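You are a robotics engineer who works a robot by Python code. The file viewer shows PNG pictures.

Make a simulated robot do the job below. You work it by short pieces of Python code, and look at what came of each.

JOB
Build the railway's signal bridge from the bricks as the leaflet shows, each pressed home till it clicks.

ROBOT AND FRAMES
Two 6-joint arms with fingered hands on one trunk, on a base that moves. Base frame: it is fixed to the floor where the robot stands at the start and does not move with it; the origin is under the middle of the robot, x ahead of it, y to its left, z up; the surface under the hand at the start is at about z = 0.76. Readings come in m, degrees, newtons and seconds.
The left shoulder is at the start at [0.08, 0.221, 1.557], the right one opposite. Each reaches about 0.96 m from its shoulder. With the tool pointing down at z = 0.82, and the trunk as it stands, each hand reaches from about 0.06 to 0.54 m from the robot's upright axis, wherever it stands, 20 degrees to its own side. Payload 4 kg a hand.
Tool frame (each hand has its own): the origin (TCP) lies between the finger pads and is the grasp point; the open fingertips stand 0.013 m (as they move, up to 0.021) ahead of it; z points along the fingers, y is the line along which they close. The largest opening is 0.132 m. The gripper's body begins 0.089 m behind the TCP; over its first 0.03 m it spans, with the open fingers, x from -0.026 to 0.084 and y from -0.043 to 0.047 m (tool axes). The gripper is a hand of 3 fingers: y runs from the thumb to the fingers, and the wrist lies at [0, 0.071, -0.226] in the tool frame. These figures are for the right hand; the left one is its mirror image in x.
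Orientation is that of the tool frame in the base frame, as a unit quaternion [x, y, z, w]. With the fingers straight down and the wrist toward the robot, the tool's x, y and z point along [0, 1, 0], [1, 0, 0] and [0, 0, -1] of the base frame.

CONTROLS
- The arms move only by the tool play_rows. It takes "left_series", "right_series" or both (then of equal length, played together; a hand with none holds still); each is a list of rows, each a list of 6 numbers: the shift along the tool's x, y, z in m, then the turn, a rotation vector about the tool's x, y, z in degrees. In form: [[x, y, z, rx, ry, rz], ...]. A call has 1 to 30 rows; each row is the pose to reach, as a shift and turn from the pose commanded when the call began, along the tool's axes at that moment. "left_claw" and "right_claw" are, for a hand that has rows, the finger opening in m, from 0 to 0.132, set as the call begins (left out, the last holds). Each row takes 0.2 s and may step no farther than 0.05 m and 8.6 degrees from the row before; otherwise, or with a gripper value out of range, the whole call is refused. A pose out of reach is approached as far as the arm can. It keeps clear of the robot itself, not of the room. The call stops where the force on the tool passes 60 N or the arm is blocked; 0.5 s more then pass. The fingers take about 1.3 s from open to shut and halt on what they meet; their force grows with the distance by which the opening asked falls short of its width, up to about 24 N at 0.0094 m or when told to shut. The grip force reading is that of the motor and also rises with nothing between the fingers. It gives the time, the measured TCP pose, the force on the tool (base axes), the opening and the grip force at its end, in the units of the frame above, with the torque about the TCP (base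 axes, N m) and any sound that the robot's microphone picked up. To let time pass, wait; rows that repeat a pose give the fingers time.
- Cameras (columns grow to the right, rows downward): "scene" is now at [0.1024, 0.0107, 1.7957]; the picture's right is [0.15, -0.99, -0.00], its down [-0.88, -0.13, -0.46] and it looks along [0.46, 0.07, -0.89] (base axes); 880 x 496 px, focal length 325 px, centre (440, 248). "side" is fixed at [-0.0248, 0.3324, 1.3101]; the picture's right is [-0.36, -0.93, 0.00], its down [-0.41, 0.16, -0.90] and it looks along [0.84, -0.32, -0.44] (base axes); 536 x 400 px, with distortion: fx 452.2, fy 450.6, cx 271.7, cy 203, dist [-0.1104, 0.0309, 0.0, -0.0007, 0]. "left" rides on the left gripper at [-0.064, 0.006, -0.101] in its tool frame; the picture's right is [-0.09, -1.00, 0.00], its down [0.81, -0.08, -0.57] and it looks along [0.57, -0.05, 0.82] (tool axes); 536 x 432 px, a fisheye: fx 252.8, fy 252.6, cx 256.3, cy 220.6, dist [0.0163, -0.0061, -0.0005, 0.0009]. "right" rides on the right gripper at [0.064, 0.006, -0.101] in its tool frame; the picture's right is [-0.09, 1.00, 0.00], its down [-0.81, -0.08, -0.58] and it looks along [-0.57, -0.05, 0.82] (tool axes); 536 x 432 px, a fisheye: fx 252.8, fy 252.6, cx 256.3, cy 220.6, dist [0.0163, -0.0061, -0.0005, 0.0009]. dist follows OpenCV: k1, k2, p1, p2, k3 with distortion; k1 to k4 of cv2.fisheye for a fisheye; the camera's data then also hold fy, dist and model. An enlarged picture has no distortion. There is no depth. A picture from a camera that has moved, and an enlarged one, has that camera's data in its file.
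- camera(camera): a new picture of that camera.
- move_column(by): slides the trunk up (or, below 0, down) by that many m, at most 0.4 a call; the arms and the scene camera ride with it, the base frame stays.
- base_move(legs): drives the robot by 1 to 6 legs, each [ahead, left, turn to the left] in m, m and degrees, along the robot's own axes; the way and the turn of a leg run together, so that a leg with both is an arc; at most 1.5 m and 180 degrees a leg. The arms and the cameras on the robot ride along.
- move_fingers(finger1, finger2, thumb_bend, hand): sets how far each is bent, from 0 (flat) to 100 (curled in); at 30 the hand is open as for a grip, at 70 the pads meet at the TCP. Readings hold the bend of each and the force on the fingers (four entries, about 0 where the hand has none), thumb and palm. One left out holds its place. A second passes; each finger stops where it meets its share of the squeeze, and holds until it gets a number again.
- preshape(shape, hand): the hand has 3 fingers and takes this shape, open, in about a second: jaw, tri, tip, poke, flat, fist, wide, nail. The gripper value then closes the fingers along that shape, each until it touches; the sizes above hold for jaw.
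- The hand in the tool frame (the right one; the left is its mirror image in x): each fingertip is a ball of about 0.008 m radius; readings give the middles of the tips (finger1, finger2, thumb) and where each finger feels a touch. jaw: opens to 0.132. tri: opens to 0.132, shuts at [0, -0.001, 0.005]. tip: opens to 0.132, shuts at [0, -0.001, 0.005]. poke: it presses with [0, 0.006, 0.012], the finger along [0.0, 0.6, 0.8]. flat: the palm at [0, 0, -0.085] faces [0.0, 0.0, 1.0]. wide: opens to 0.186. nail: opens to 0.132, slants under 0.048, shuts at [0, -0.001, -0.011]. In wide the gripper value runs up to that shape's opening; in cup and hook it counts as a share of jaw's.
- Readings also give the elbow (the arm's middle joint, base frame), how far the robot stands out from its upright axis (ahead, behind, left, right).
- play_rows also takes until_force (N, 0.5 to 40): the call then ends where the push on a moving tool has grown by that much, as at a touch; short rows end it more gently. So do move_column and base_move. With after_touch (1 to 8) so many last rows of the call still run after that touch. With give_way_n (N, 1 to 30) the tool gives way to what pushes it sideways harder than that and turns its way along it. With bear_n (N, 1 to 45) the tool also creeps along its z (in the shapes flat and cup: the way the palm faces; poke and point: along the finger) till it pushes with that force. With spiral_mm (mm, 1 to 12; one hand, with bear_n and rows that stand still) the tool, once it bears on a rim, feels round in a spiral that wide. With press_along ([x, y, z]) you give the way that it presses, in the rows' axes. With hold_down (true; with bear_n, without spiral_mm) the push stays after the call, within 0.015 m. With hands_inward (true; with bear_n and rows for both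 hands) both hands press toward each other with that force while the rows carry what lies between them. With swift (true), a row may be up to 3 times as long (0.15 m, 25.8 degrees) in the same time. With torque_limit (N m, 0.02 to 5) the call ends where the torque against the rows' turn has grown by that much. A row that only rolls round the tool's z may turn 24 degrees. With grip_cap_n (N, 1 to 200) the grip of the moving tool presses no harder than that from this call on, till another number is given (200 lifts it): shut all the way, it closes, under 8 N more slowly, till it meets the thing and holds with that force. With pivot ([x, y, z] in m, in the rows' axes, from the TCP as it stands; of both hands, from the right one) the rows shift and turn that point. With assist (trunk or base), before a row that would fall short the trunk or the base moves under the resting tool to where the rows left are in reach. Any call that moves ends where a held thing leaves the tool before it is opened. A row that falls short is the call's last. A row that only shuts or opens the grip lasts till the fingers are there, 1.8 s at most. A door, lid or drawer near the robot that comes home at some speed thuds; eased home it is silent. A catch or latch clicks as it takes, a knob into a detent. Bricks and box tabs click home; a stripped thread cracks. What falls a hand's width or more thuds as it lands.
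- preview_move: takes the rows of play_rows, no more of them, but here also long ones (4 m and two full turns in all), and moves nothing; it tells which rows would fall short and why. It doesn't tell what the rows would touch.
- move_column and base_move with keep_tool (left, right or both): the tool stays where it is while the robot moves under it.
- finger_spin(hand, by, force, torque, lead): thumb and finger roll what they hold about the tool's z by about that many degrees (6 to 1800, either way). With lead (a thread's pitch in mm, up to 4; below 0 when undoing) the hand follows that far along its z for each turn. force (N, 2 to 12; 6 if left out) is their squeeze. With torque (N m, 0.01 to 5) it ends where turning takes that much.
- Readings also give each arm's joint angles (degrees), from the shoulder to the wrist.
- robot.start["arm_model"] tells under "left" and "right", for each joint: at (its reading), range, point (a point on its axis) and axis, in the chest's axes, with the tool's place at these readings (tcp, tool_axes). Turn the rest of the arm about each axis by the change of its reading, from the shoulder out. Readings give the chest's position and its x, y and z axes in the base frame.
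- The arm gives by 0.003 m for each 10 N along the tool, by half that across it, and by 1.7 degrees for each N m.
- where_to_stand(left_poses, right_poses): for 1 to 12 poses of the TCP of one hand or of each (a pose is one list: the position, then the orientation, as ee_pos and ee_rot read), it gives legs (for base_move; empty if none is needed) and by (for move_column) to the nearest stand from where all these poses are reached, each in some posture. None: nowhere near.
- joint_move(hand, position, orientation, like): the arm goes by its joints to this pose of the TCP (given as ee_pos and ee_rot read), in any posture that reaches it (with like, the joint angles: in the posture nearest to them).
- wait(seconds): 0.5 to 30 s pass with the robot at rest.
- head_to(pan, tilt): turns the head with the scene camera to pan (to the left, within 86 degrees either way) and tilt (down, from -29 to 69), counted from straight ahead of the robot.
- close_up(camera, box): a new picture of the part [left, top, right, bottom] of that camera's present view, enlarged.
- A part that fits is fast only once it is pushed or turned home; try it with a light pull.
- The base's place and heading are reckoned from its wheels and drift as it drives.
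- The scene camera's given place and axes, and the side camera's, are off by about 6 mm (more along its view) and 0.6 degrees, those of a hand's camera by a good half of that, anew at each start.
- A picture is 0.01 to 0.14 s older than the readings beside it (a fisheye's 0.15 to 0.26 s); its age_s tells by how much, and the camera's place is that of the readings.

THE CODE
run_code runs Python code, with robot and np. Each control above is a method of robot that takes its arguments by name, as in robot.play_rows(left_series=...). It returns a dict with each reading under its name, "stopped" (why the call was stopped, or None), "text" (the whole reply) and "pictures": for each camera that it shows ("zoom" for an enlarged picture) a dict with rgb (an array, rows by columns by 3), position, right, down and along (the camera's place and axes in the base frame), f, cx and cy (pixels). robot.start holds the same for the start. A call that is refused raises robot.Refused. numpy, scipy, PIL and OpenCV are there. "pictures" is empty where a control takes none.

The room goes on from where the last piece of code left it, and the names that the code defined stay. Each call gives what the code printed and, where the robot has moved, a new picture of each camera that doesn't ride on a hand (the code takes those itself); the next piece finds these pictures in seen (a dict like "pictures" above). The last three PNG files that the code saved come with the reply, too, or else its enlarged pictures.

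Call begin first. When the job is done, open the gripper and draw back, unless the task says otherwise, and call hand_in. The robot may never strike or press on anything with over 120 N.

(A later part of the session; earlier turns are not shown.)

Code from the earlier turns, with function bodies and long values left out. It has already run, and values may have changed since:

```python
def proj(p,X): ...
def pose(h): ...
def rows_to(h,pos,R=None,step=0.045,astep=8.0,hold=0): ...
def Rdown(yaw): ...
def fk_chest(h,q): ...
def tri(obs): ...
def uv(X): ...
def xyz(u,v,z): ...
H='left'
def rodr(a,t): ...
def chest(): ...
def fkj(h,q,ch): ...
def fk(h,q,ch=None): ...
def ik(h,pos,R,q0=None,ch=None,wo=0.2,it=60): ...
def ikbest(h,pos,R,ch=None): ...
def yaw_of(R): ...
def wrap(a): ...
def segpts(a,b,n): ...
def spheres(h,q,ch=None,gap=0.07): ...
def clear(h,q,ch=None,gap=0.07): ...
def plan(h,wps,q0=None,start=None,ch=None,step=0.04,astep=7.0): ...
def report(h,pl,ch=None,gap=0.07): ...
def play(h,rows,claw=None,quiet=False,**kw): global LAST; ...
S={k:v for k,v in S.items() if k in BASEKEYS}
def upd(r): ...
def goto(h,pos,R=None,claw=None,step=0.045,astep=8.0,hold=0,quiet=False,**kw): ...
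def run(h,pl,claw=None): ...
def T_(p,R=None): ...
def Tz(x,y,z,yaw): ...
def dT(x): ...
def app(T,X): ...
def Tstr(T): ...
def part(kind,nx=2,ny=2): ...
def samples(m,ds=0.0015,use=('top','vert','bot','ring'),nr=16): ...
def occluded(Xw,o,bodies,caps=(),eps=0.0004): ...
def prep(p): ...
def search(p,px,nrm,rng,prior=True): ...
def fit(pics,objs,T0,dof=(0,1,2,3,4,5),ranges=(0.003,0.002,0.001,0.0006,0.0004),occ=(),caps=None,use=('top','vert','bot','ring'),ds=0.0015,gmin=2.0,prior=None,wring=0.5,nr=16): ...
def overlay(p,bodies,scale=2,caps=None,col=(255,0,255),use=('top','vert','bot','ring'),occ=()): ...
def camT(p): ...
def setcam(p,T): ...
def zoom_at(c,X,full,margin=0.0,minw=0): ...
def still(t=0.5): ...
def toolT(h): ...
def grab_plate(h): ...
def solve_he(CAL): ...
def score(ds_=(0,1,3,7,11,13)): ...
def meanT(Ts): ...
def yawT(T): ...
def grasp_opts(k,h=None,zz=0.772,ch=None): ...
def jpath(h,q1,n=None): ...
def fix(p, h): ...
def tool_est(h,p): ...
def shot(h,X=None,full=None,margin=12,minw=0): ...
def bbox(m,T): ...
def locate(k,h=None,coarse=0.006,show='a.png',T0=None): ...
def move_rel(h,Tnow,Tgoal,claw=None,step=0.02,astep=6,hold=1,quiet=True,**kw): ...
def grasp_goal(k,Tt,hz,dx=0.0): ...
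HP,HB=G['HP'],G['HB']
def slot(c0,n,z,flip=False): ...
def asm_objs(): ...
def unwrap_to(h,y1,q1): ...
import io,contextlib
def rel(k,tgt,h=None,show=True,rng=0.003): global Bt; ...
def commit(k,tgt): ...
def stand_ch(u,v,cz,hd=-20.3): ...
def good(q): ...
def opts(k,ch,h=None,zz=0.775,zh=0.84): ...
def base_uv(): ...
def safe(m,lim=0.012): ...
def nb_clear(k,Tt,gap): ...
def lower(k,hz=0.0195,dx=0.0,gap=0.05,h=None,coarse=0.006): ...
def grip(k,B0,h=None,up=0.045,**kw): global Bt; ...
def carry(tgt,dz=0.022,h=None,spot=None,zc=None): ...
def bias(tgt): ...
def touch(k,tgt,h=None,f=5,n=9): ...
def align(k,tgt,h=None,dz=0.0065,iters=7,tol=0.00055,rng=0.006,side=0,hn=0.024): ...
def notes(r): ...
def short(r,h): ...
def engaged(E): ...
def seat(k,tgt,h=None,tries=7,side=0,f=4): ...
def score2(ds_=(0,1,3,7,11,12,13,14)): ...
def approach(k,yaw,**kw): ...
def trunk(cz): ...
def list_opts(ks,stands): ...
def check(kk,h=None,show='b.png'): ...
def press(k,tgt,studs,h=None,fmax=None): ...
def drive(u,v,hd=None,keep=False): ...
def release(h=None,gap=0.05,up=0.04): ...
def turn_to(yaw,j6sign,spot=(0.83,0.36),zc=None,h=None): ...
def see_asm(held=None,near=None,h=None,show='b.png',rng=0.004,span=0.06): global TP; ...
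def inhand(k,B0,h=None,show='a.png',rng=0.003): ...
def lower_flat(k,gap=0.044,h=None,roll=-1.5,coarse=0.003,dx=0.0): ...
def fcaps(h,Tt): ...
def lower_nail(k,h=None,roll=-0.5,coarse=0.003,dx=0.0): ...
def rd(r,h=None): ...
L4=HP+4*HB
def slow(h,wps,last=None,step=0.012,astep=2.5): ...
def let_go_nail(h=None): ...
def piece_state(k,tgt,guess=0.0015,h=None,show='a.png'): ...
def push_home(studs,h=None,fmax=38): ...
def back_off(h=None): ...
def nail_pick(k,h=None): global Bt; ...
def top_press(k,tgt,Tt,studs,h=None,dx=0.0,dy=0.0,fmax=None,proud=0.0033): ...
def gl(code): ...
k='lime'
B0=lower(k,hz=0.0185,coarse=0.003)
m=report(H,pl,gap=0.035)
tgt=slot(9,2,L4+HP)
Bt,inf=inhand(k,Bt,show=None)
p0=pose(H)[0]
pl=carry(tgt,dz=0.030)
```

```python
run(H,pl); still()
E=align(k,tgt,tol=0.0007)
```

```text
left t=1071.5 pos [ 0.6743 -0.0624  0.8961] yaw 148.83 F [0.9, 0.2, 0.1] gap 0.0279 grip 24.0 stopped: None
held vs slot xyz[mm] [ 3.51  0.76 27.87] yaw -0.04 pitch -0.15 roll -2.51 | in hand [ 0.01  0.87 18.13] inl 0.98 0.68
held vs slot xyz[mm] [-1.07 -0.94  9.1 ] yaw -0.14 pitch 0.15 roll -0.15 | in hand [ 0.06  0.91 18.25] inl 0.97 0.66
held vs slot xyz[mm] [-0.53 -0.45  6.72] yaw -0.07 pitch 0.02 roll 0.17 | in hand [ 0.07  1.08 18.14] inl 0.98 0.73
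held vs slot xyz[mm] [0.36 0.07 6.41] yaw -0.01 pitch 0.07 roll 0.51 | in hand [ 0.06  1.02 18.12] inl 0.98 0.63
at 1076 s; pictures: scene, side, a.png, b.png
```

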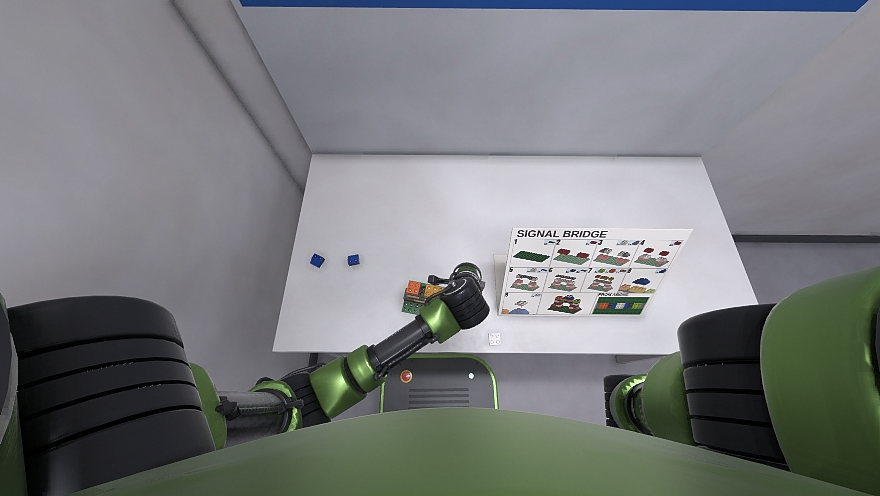

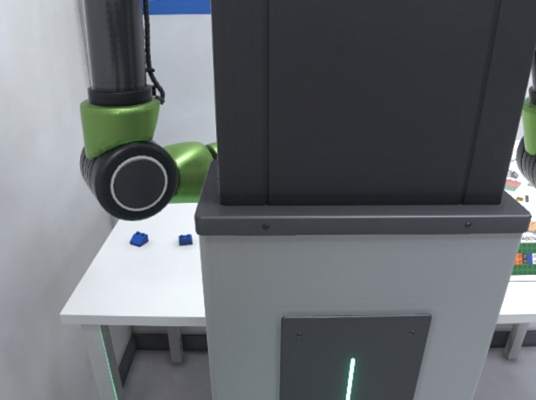

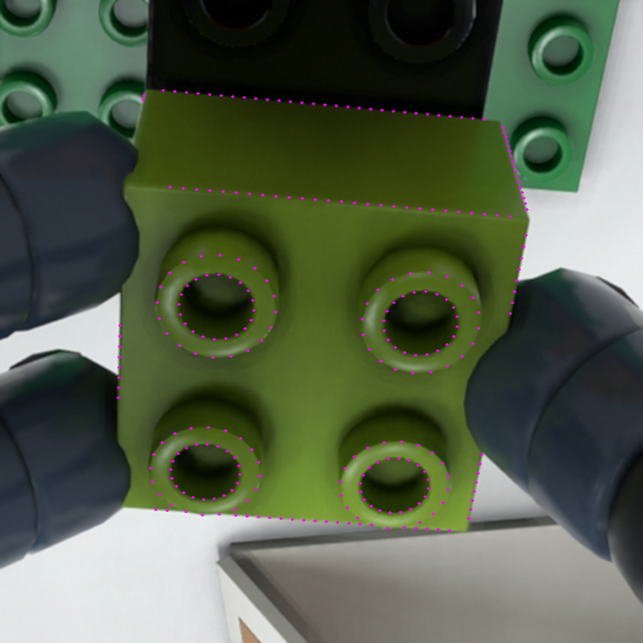

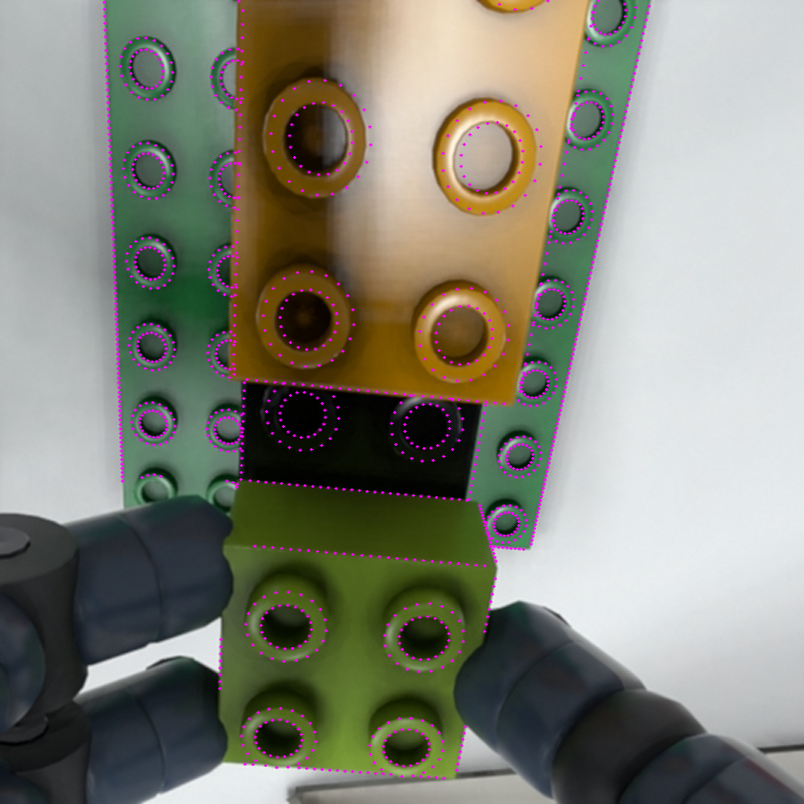

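```python
ok=seat(k,tgt); print(ok)
if ok:
    c,E=press(k,tgt,4,fmax=24)
    if c and abs(E[2,3])<0.001:
        release(up=0.05); commit(k,tgt)
        with contextlib.redirect_stdout(io.StringIO()): see_asm(None,tgt[:3,3],show=None)
        check(k,show='c.png')
```

```text
held vs slot xyz[mm] [0.37 0.03 6.38] yaw -0.00 pitch 0.10 roll 0.46 | in hand [ 0.07  1.03 18.14] inl 0.98 0.63
left t=1078.3 pos [ 0.6754 -0.0585  0.8727] yaw 148.92 F [0.7, 0.2, 0.2] gap 0.0287 grip 23.8 stopped: stopped in row 9 (force)
held vs slot xyz[mm] [ 0.51 -0.34  3.45] yaw -0.30 pitch 0.18 roll -0.35 | in hand [ 0.06  1.03 18.02] inl 0.99 0.65
True
left t=1080.6 pos [ 0.6739 -0.0587  0.8687] yaw 148.81 F [1.8, 0.4, 8.7] gap 0.0288 grip 23.9 stopped: None
held vs slot xyz[mm] [ 0.51 -0.23  0.3 ] yaw -0.11 pitch 1.59 roll 0.70 | in hand [-0.38  1.16 17.53] inl 0.98 0.68
   F 9.7
left t=1081.9 pos [ 0.6763 -0.0593  0.8682] yaw 148.91 F [-0.6, 3.0, 12.5] gap 0.0289 grip 23.9 stopped: None
   >> heard: click
CLICK [0.5, 2.0, 12.4]
held vs slot xyz[mm] [ 0.55 -0.15 -0.15] yaw -0.19 pitch -0.01 roll 0.12 | in hand [-0.05  1.33 17.22] inl 0.98 0.67
check lime xyz[mm] [ 0.44 -0.03 -0.51] yaw -0.13 pitch 0.05 roll 0.20 0.99
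at 1087 s; pictures: scene, side, a.png, b.png, c.png
```

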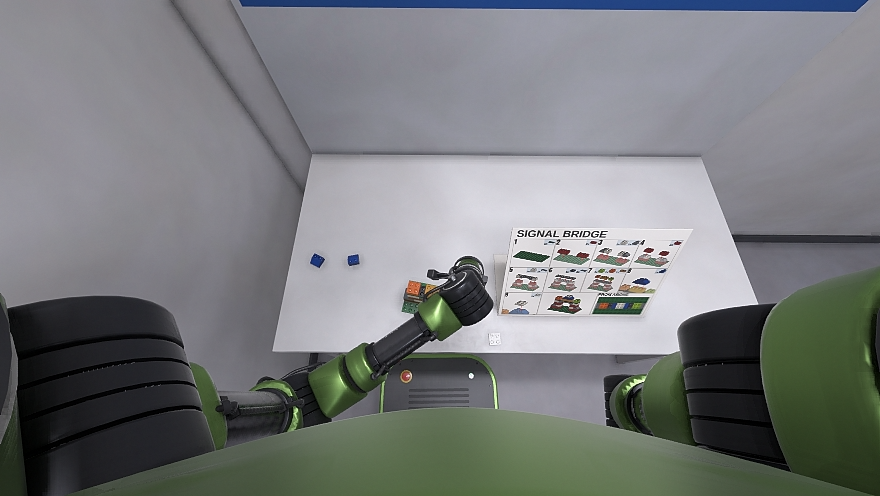

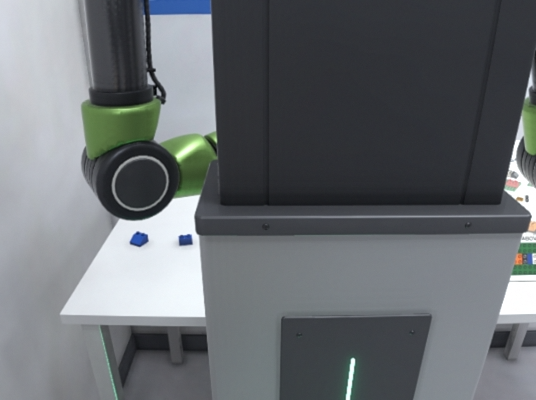

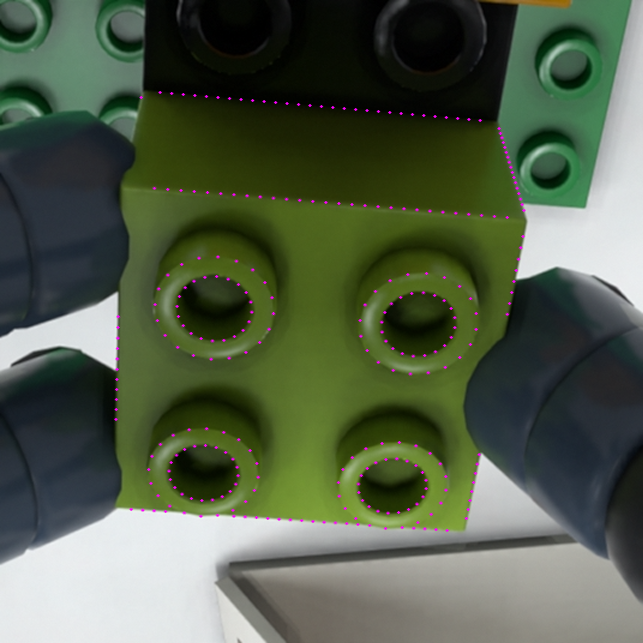

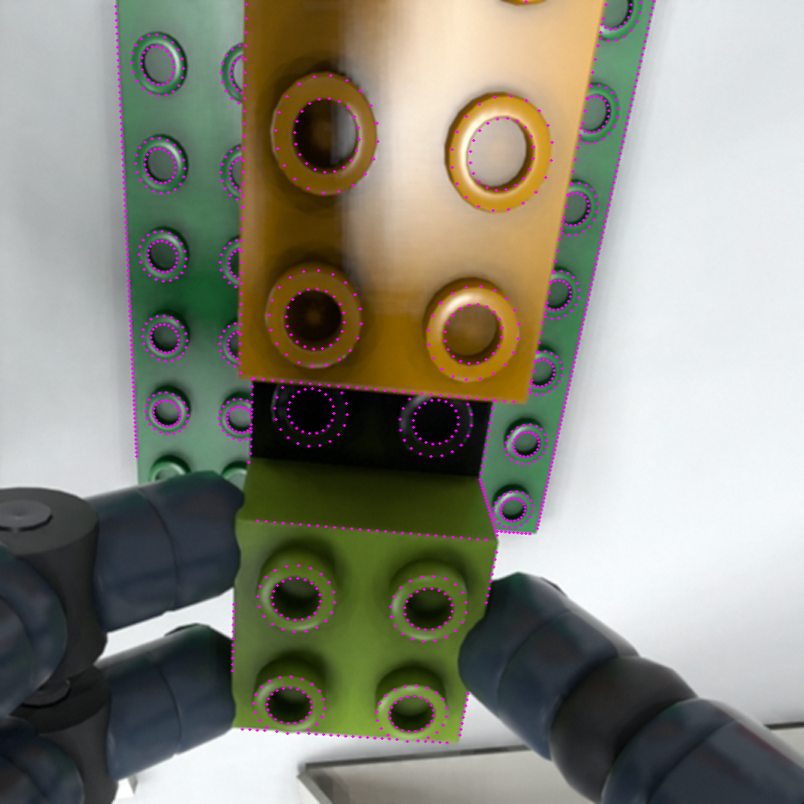

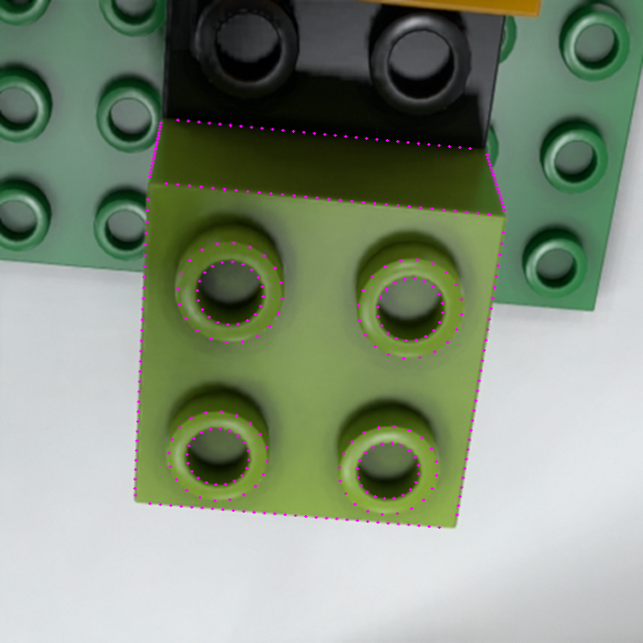

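```python
p0,R=pose(H)
pl=plan(H,[(np.r_[p0[:2],0.935],0),(xyz(0.73,0.36,0.935),30)]); m=report(H,pl,gap=0.05); assert safe(m); run(H,pl); still()
drive(0.31,0.30,keep=True)
k='bsb'
pl=approach(k,-99)
run(H,pl,claw=0.05); still()
B0=lower(k,hz=0.0150,dx=-0.0018,coarse=0.008)
print(Tstr(B0))
```

```text
plan n=6 tilt 0 dqmax 6 end err 0.0000 q [-27, -13, 0, 118, -28, -77, -136] {'leaf': (0.099, 'finger'), 'wall': (0.286, 'upper'), 'back': (0.405, 'wrist'), 'struct': (0.046, 'finger'), 'table': (0.16, 'finger')}
left t=1089.1 pos [0.8114 0.0722 0.9343] yaw 179.19 F [0.4, 1.2, 0.2] gap 0.0503 grip 0.0 stopped: None
base [0.3095 0.3001] -19.1 None hand [0.7322 0.3594 0.9342]
plan n=16 tilt 2 dqmax 7 end err 0.0000 q [-13, 8, 0, 78, -37, -101, -69] {'leaf': (0.232, 'wrist'), 'wall': (0.252, 'upper'), 'back': (0.328, 'fore'), 'struct': (0.046, 'finger'), 'table': (0.047, 'finger')}
dyaw 82 safe True
left t=1096.0 pos [0.9164 0.1972 0.824 ] yaw -98.49 F [-0.3, -0.4, 0.2] gap 0.0503 grip 0.1 stopped: None
locate bsb xyz[mm] [919.37 195.49 763.15] yaw -8.18 pitch 0.00 roll 0.00 inl 0.98 rms 0.106 | in tool xyz[mm] [ 2.18  0.81 60.71] yaw -0.34 pitch -0.31 roll 179.93
neighbour (0.0299, 'bsa')
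locate bsb xyz[mm] [921.11 196.11 762.53] yaw -8.38 pitch 0.00 roll 0.00 inl 0.99 rms 0.096 | in tool xyz[mm] [ 2.16 -0.3  37.24] yaw -0.04 pitch 0.35 roll -179.86
locate bsb xyz[mm] [919.33 194.01 762.5 ] yaw -8.45 pitch 0.00 roll 0.00 inl 0.99 rms 0.106 | in tool xyz[mm] [ 1.19  0.16 15.07] yaw 0.07 pitch 0.08 roll -179.72
xyz[mm] [ 1.19  0.16 15.07] yaw 0.07 pitch 0.08 roll -179.72
at 1100 s; pictures: scene, side, a.png, b.png
```

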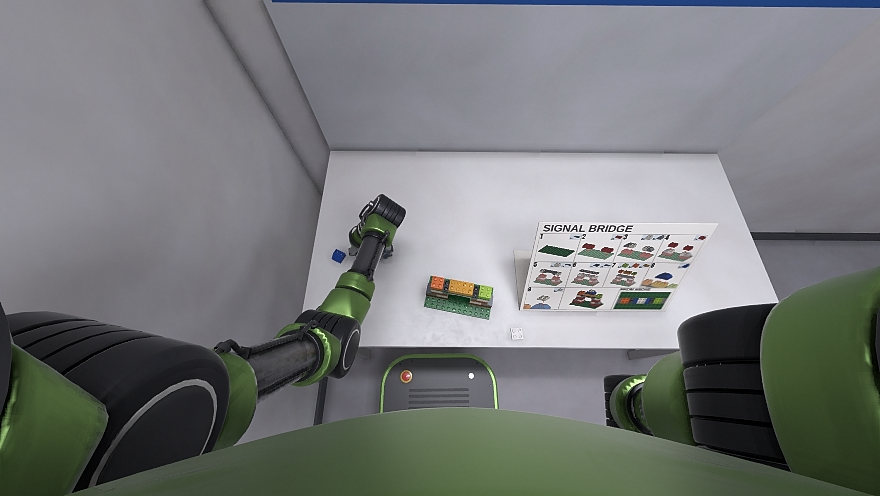

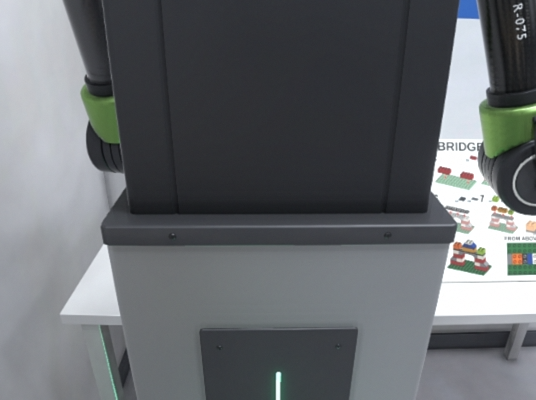

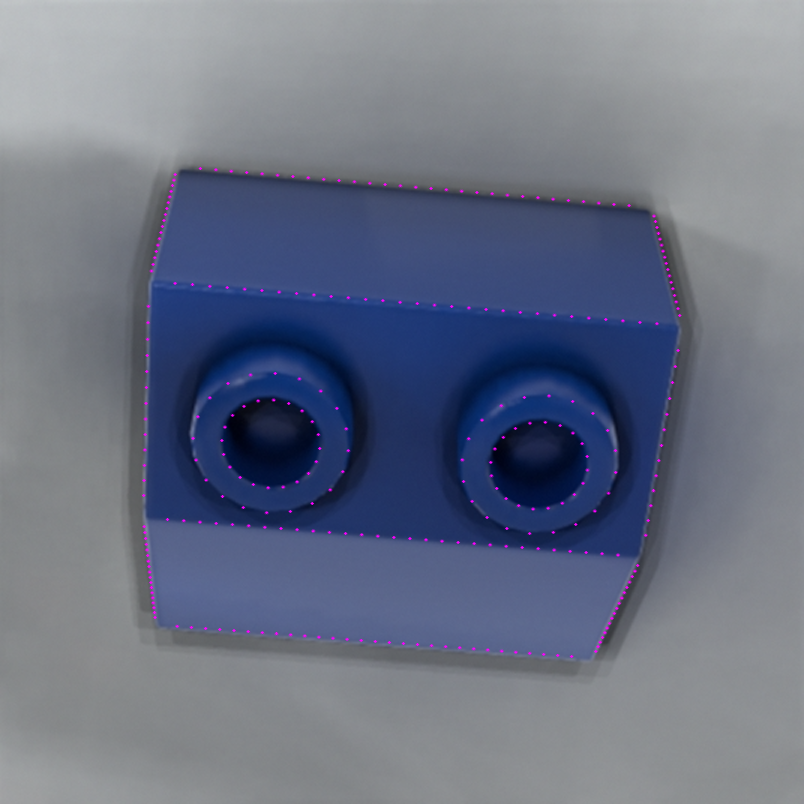

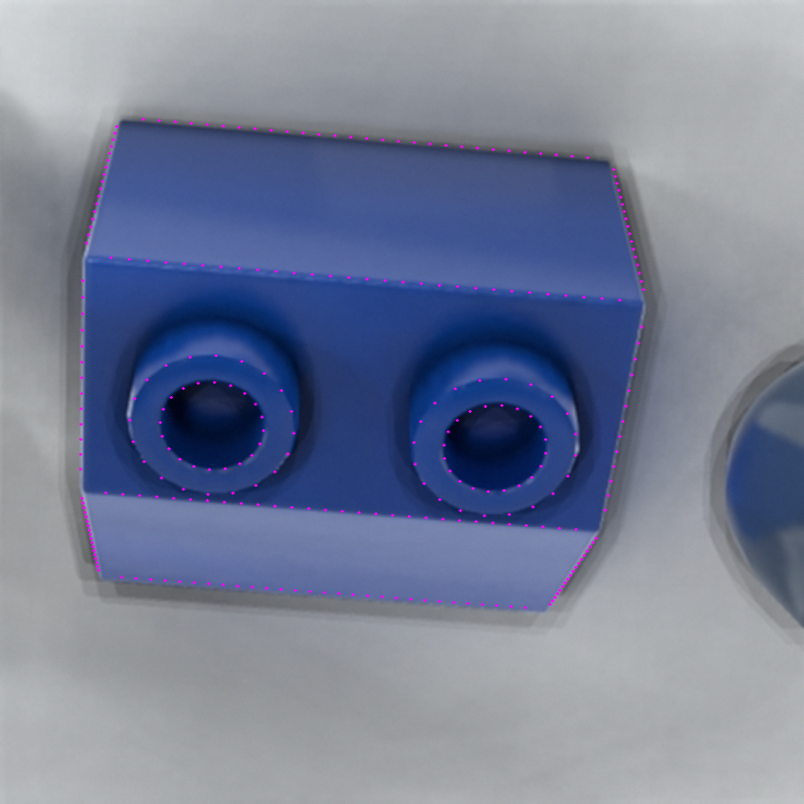

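```python
grip(k,B0)
assert abs(Bt[2,3]-0.015)<0.003
tgt=slot(6,2,L4+HP+HB)
pl=carry(tgt,dz=0.022); run(H,pl); still()
E=align(k,tgt,tol=0.0007)
```

```text
left t=1101.6 pos [0.918  0.1933 0.7767] yaw -98.49 F [-0.3, 0.0, -0.1] gap 0.0284 grip 24.4 stopped: None
left t=1102.8 pos [0.9185 0.1911 0.822 ] yaw -98.49 F [-0.1, -0.1, 0.9] gap 0.0284 grip 23.7 stopped: None
in hand xyz[mm] [ 1.62  1.86 13.42] yaw -0.20 pitch 0.43 roll -177.51 inl 1.0 rms 0.063 sd [0.14 0.11 0.22 0.3  0.15 0.22]
plan n=20 tilt 3 dqmax 9 end err 0.0000 q [-54, -5, 0, 110, -26, -75, -138] {'leaf': (0.144, 'finger'), 'wall': (0.252, 'upper'), 'back': (0.326, 'fore'), 'struct': (0.04, 'finger'), 'table': (0.083, 'finger')}
dyaw -113 safe True
left t=1108.0 pos [ 0.7026 -0.0131  0.9042] yaw 148.58 F [-1.0, 0.7, -0.5] gap 0.0277 grip 23.2 stopped: None
held vs slot xyz[mm] [-1.58 -0.12 21.12] yaw 0.45 pitch 0.41 roll -1.45 | in hand [ 1.51  1.31 13.3 ] inl 0.96 0.6
held vs slot xyz[mm] [-0.21  0.1   8.72] yaw 0.06 pitch 0.11 roll 0.04 | in hand [ 1.46  1.28 13.14] inl 0.97 0.59
held vs slot xyz[mm] [0.65 0.99 6.26] yaw 0.05 pitch 0.25 roll -0.08 | in hand [ 1.55  1.33 13.38] inl 0.97 0.58
held vs slot xyz[mm] [0.61 0.54 5.71] yaw 0.00 pitch 0.24 roll -0.08 | in hand [ 1.54  1.33 13.34] inl 0.97 0.58
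at 1112 s; pictures: scene, side, c.png, a.png, b.png
```

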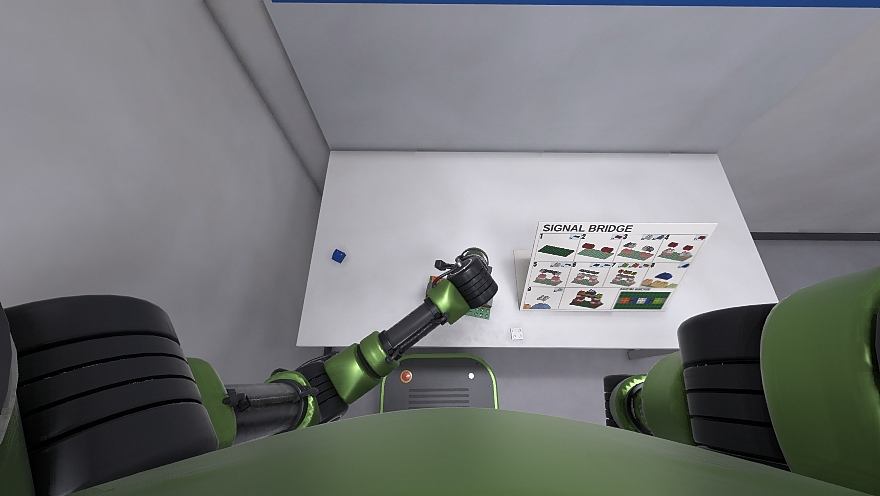

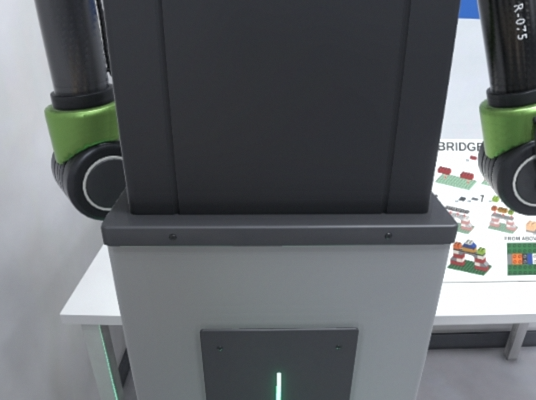

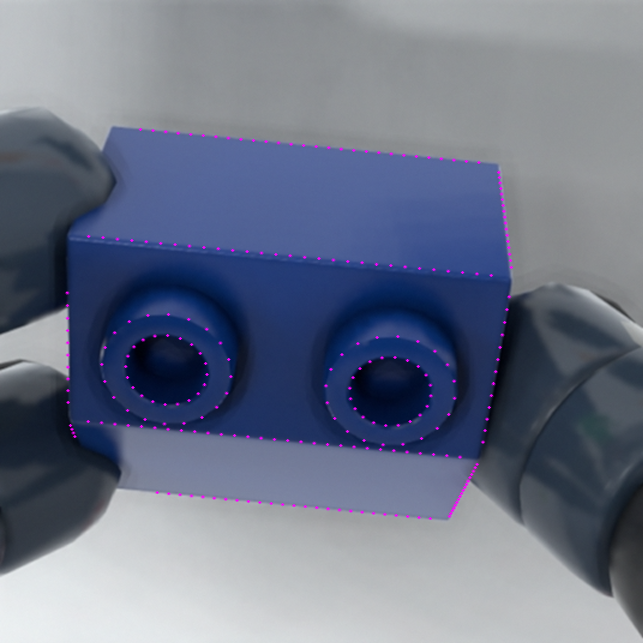

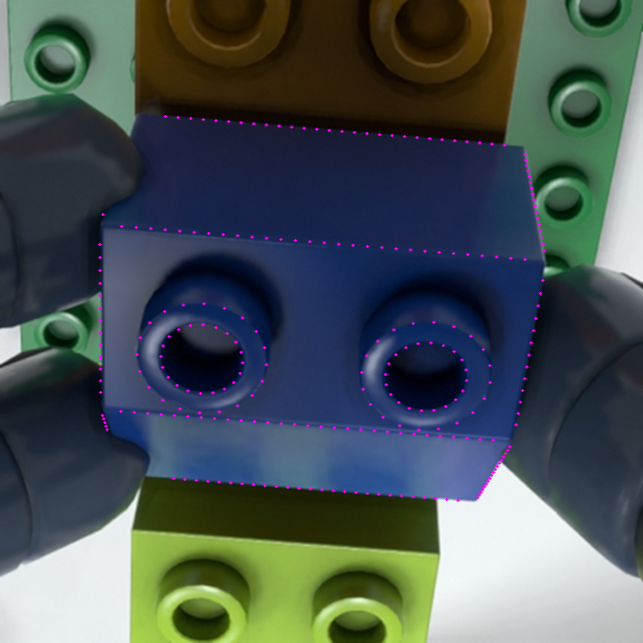

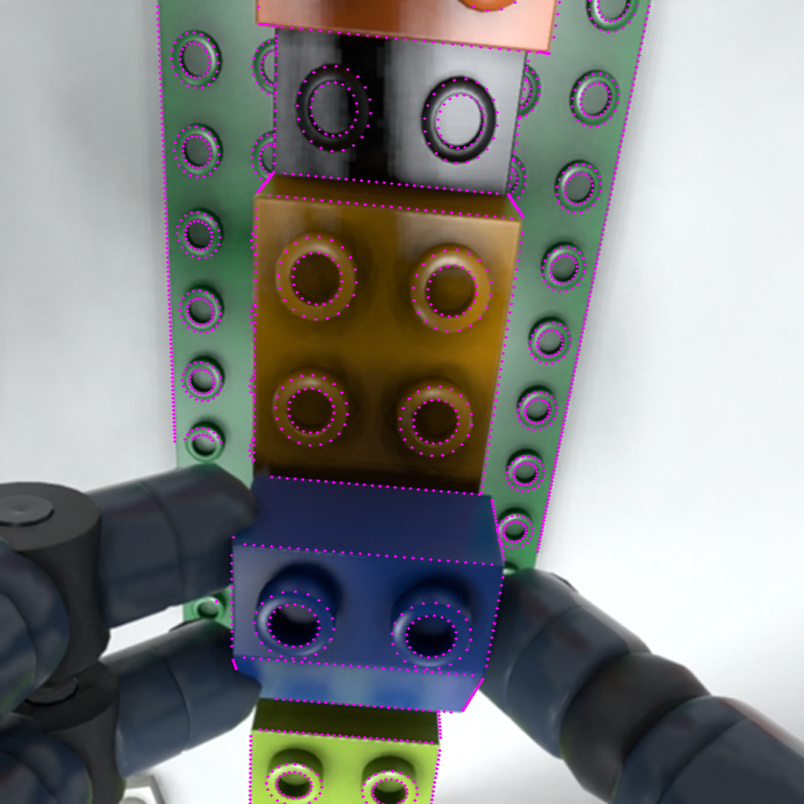

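```python
ok=seat(k,tgt); print(ok)
if ok:
    c,E=press(k,tgt,4,fmax=24)
    if c and abs(E[2,3])<0.001:
        release(up=0.05); commit(k,tgt)
        with contextlib.redirect_stdout(io.StringIO()): see_asm(None,tgt[:3,3],show=None)
        check(k,show='c.png')
```

```text
held vs slot xyz[mm] [0.63 0.56 5.67] yaw 0.01 pitch 0.24 roll -0.05 | in hand [ 1.56  1.31 13.38] inl 0.98 0.59
left t=1114.3 pos [ 0.7019 -0.0148  0.8868] yaw 148.06 F [-0.8, 0.1, 1.9] gap 0.0279 grip 24.2 stopped: stopped in row 8 (force)
held vs slot xyz[mm] [ 0.35 -0.44  3.56] yaw 0.16 pitch -0.13 roll -0.30 | in hand [ 1.55  1.21 13.16] inl 0.97 0.6
True
left t=1116.5 pos [ 0.7011 -0.0148  0.8849] yaw 148.05 F [-0.9, 1.7, 9.3] gap 0.028 grip 23.8 stopped: None
held vs slot xyz[mm] [ 0.33 -0.32  1.64] yaw 0.14 pitch 0.05 roll -0.64 | in hand [ 1.45  1.29 12.52] inl 0.98 0.61
   F 9.6
left t=1117.8 pos [ 0.7019 -0.0147  0.8837] yaw 148.00 F [-1.0, 1.3, 13.2] gap 0.028 grip 23.5 stopped: None
   >> heard: click
CLICK [-1.9, 1.2, 12.4]
held vs slot xyz[mm] [ 0.67 -0.14  0.03] yaw 0.23 pitch -0.77 roll -0.28 | in hand [ 1.95  1.19 12.73] inl 0.96 0.63
check bsb xyz[mm] [ 0.91 -0.12 -0.69] yaw 0.15 pitch -0.78 roll 0.27 0.97
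at 1124 s; pictures: scene, side, a.png, b.png, c.png
```

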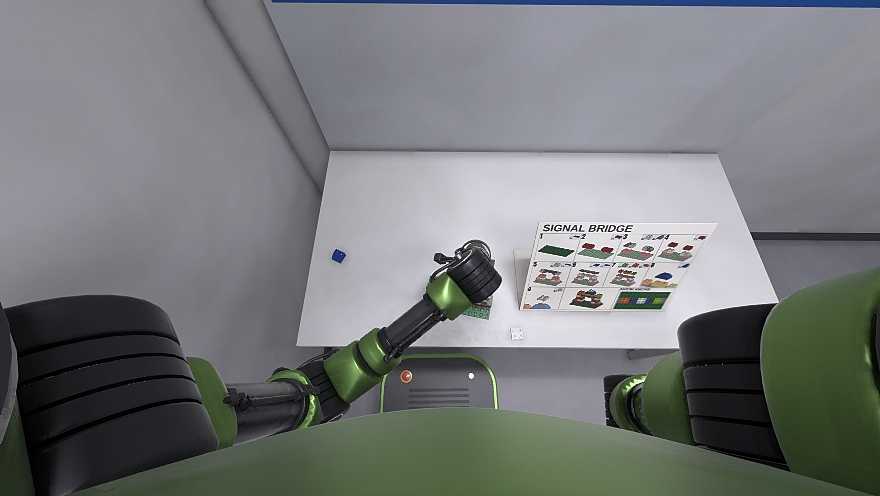

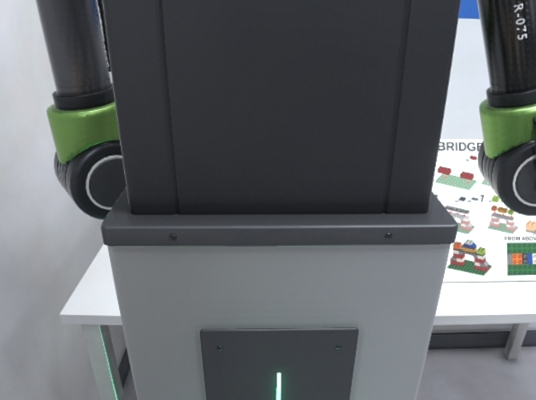

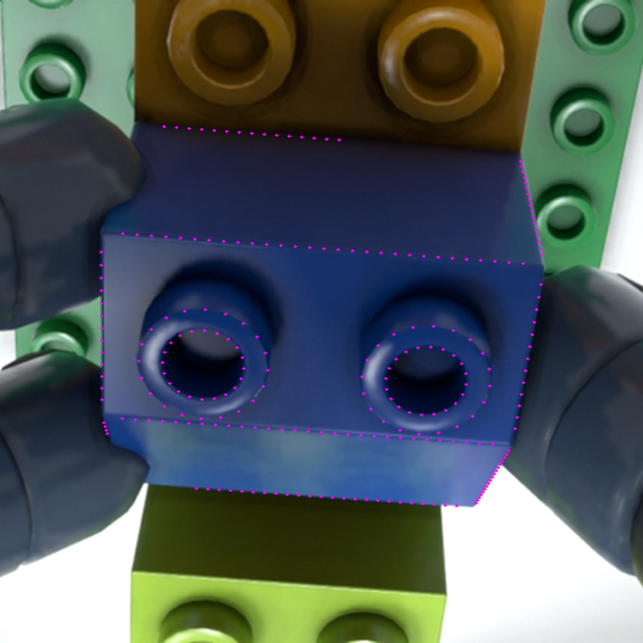

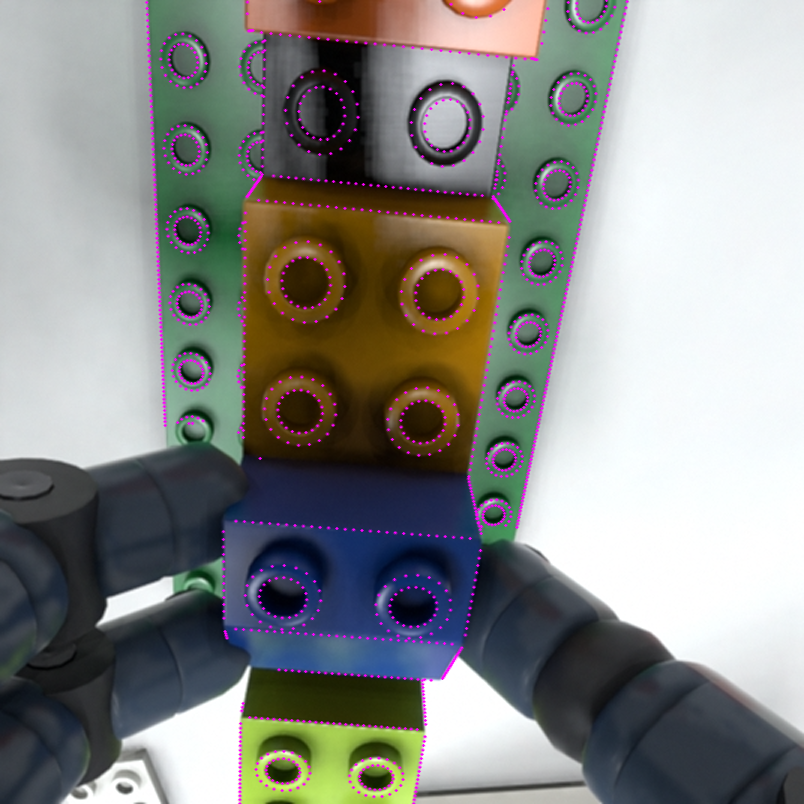

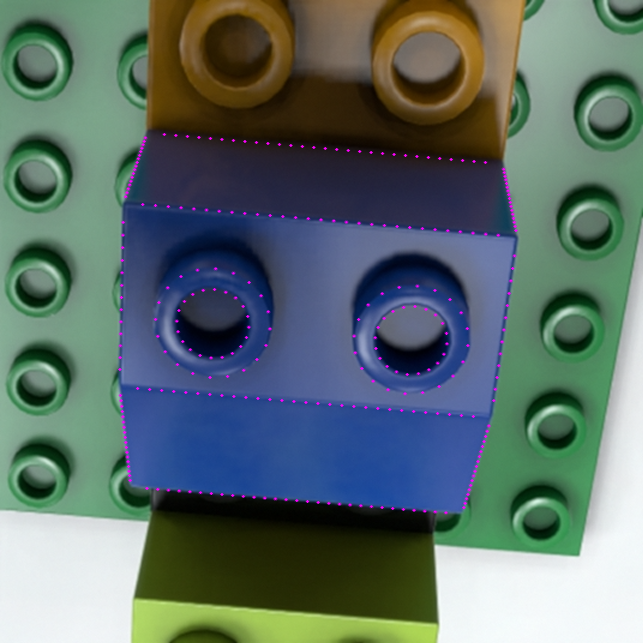

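```python
k='bsa'
pl=approach(k,-137)
run(H,pl,claw=0.05); still()
B0=lower(k,hz=0.0146,dx=-0.0006,coarse=0.008)
print(Tstr(B0))
```

```text
plan n=15 tilt 0 dqmax 7 end err 0.0000 q [4, -1, 0, 88, -36, -68, -114] {'leaf': (0.144, 'finger'), 'wall': (0.172, 'wrist'), 'back': (0.353, 'wrist'), 'struct': (0.03, 'finger'), 'table': (0.047, 'finger')}
dyaw 75 safe True
left t=1127.5 pos [0.9545 0.3032 0.8214] yaw -137.18 F [-0.5, 0.0, 0.0] gap 0.0503 grip 0.1 stopped: None
locate bsa xyz[mm] [953.11 300.86 761.6 ] yaw 133.16 pitch 0.00 roll 0.00 inl 0.99 rms 0.064 | in tool xyz[mm] [ 2.02  3.89 61.05] yaw 179.73 pitch -0.13 roll -179.89
neighbour (0.4915, 'wp')
locate bsa xyz[mm] [951.42 300.08 761.41] yaw 133.06 pitch 0.00 roll 0.00 inl 1.0 rms 0.054 | in tool xyz[mm] [-0.31 -1.68 37.69] yaw 179.78 pitch -0.18 roll -179.98
locate bsa xyz[mm] [952.18 300.4  761.34] yaw 133.01 pitch 0.00 roll 0.00 inl 1.0 rms 0.064 | in tool xyz[mm] [-1.74 -2.12 12.97] yaw -179.73 pitch 0.39 roll 179.94
locate bsa xyz[mm] [952.89 300.45 761.02] yaw 133.05 pitch 0.00 roll 0.00 inl 1.0 rms 0.063 | in tool xyz[mm] [-0.55 -0.6  13.92] yaw -179.72 pitch -0.12 roll 179.85
xyz[mm] [-0.55 -0.6  13.92] yaw -179.72 pitch -0.12 roll 179.85
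at 1133 s; pictures: scene, side, a.png, b.png
```

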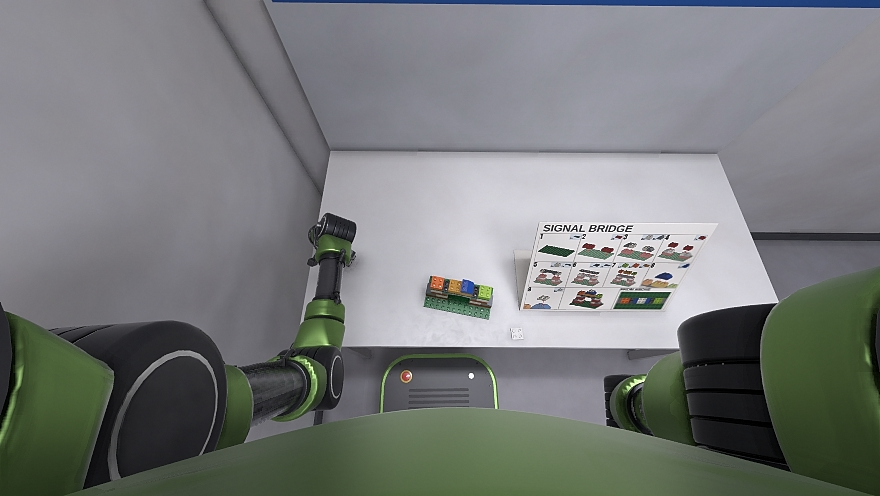

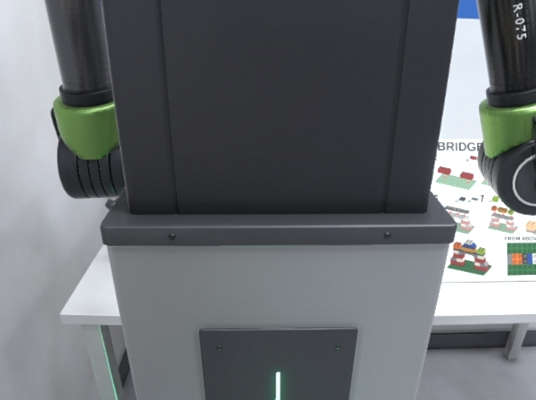

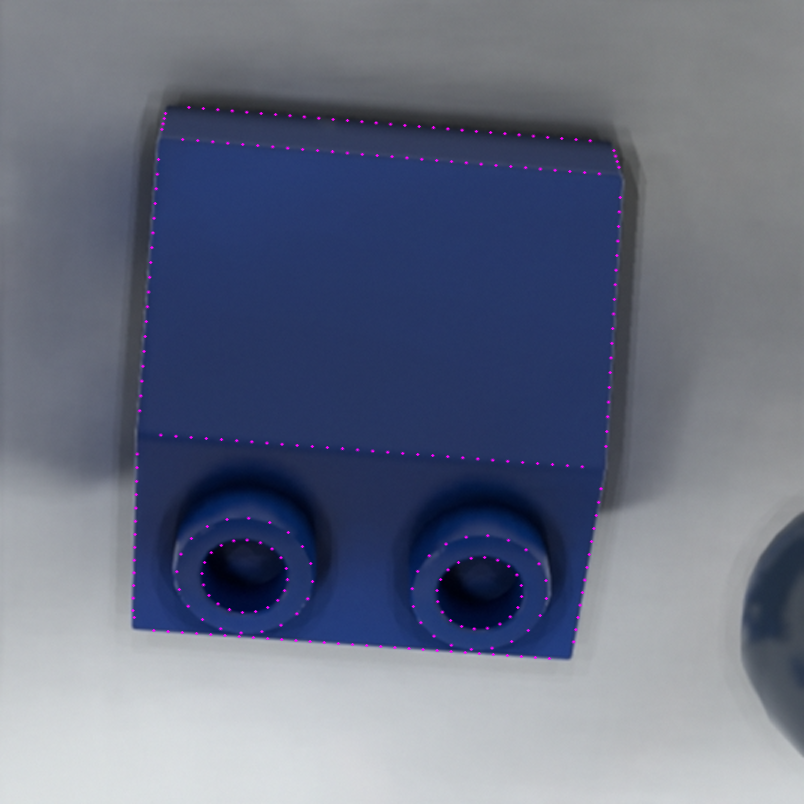

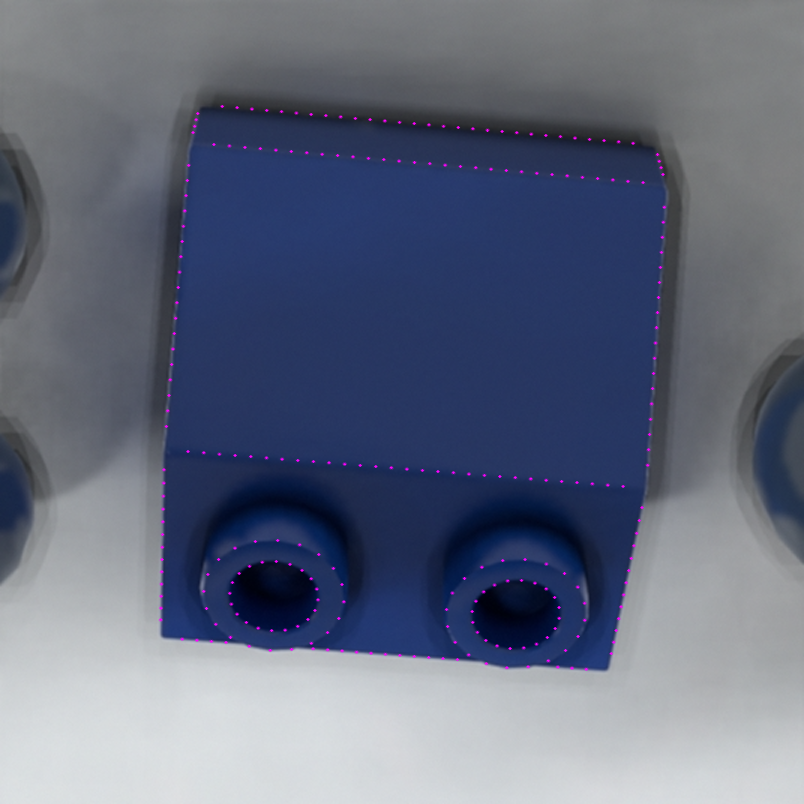

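```python
grip(k,B0,grip_cap_n=10); rd(still())
assert abs(Bt[2,3]-0.014)<0.003
tgt=slot(4,2,L4+HP+HB,flip=True)
pl=carry(T_([-0.002,0,0])@tgt,dz=0.034); run(H,pl); still()
Tt,E,q=rel(k,tgt,rng=0.006)
```

```text
left t=1135.0 pos [0.9532 0.2993 0.7749] yaw -136.67 F [0.0, 0.3, 1.1] gap 0.0291 grip 9.8 stopped: None
left t=1136.1 pos [0.9555 0.3001 0.8205] yaw -136.67 F [0.0, 0.2, 0.0] gap 0.029 grip 9.6 stopped: None
in hand xyz[mm] [-0.26  1.61 13.71] yaw -179.58 pitch -0.20 roll 177.63 inl 1.0 rms 0.082 sd [0.12 0.18 0.18 0.66 0.4  0.43]
  F [1.0, -0.4, 0.1] ff [4.7, 5.0, 0.0, 0.1, 9.7, 0.1] tips [[-0.0119, 0.0225, 0.0048], [0.0126, 0.0229, 0.0053], [0.0002, -0.0207, 0.0031]] touch [[-0.0114, 0.0166, 0.0031], [0.0121, 0.0169, 0.0043], [0.0002, -0.0144, 0.0039]]
plan n=15 tilt 0 dqmax 5 end err 0.0000 q [-50, -8, 0, 116, -24, -77, -143] {'leaf': (0.175, 'wrist'), 'wall': (0.172, 'wrist'), 'back': (0.349, 'wrist'), 'struct': (0.04, 'finger'), 'table': (0.079, 'finger')}
dyaw -74 safe True
left t=1140.9 pos [0.7146 0.0141 0.9198] yaw 148.73 F [-0.5, -0.6, 0.1] gap 0.0285 grip 10.3 stopped: None
held vs slot xyz[mm] [ 1.86  4.3  34.93] yaw 0.01 pitch -0.28 roll 1.98 | in hand [-0.23  1.08 13.57] inl 0.98 0.61
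at 1141 s; pictures: scene, side, c.png, a.png, b.png
```

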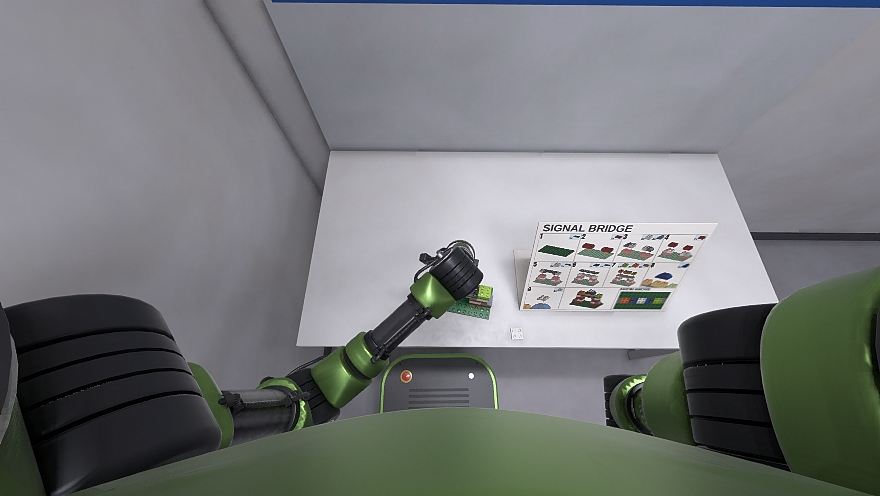

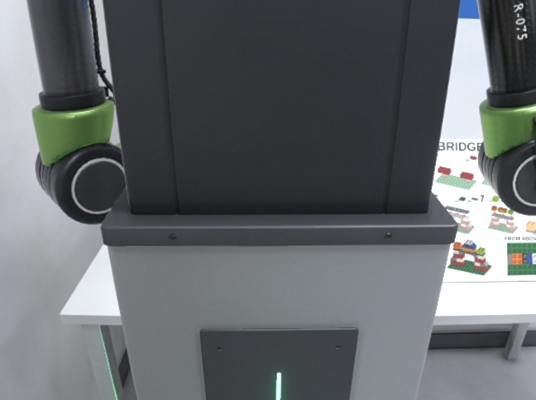

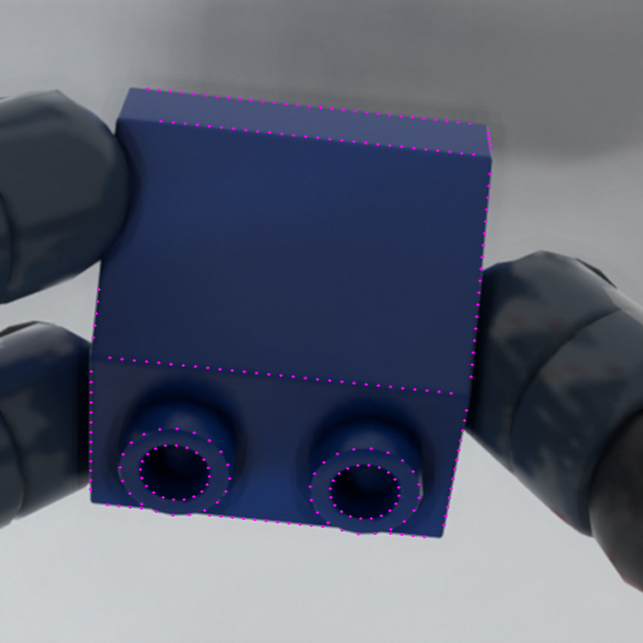

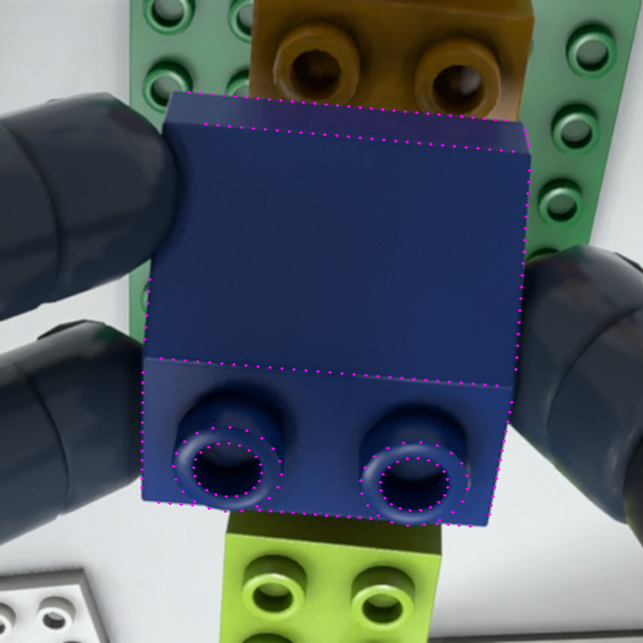

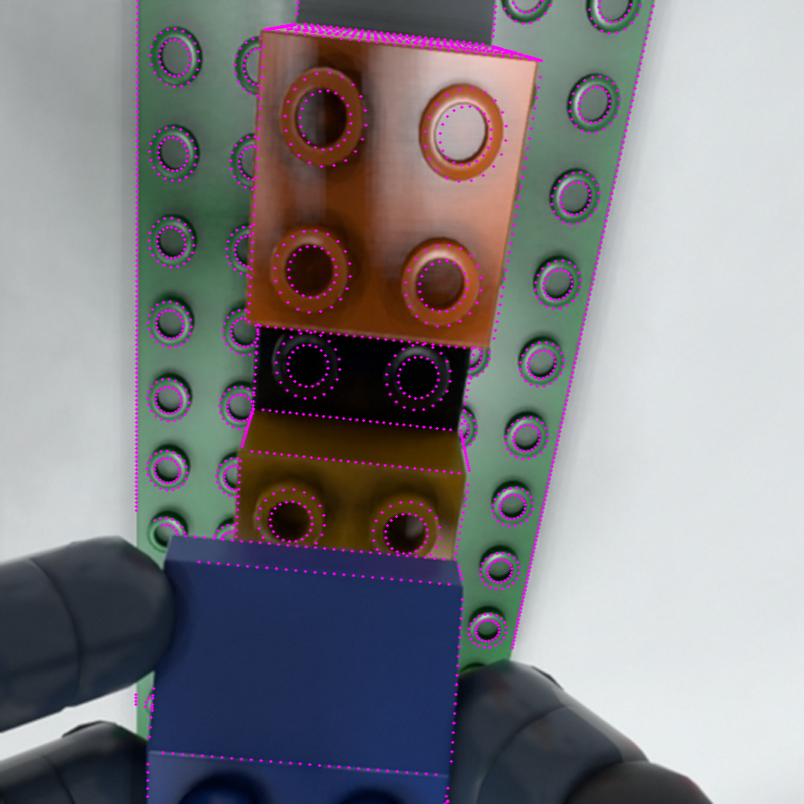

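```python
E=align(k,tgt,side=-1,tol=0.0007)
rd(still())
```

```text
held vs slot xyz[mm] [ 1.81  4.28 34.85] yaw 0.03 pitch -0.26 roll 1.94 | in hand [-0.21  1.08 13.62] inl 0.98 0.63
held vs slot xyz[mm] [ 2.19 -2.35 26.69] yaw 0.04 pitch -0.51 roll 0.43 | in hand [-0.29  1.05 13.65] inl 0.98 0.63
held vs slot xyz[mm] [ 1.6   1.02 25.94] yaw 0.08 pitch -0.56 roll 0.32 | in hand [-0.31  1.06 13.65] inl 0.99 0.59
held vs slot xyz[mm] [ 1.02  0.5  11.29] yaw -0.03 pitch -0.14 roll 0.69 | in hand [-0.34  1.12 13.46] inl 0.96 0.62
held vs slot xyz[mm] [-0.03 -0.72  5.48] yaw -0.09 pitch 0.15 roll -0.45 | in hand [-0.32  1.17 13.49] inl 0.96 0.61
held vs slot xyz[mm] [ 0.03 -0.25  7.14] yaw 0.01 pitch 0.10 roll -0.61 | in hand [-0.32  1.12 13.48] inl 0.97 0.59
  F [-0.4, 0.5, 0.3] ff [4.3, 4.4, 0.0, 0.1, 8.5, 0.0] tips [[-0.0116, 0.0222, 0.005], [0.0117, 0.0227, 0.0049], [0.0001, -0.0218, 0.0042]] touch [[-0.0112, 0.0168, 0.0036], [0.0117, 0.0161, 0.0045], [-0.0001, -0.0151, 0.0037]]
at 1148 s; pictures: scene, side, a.png, b.png
```

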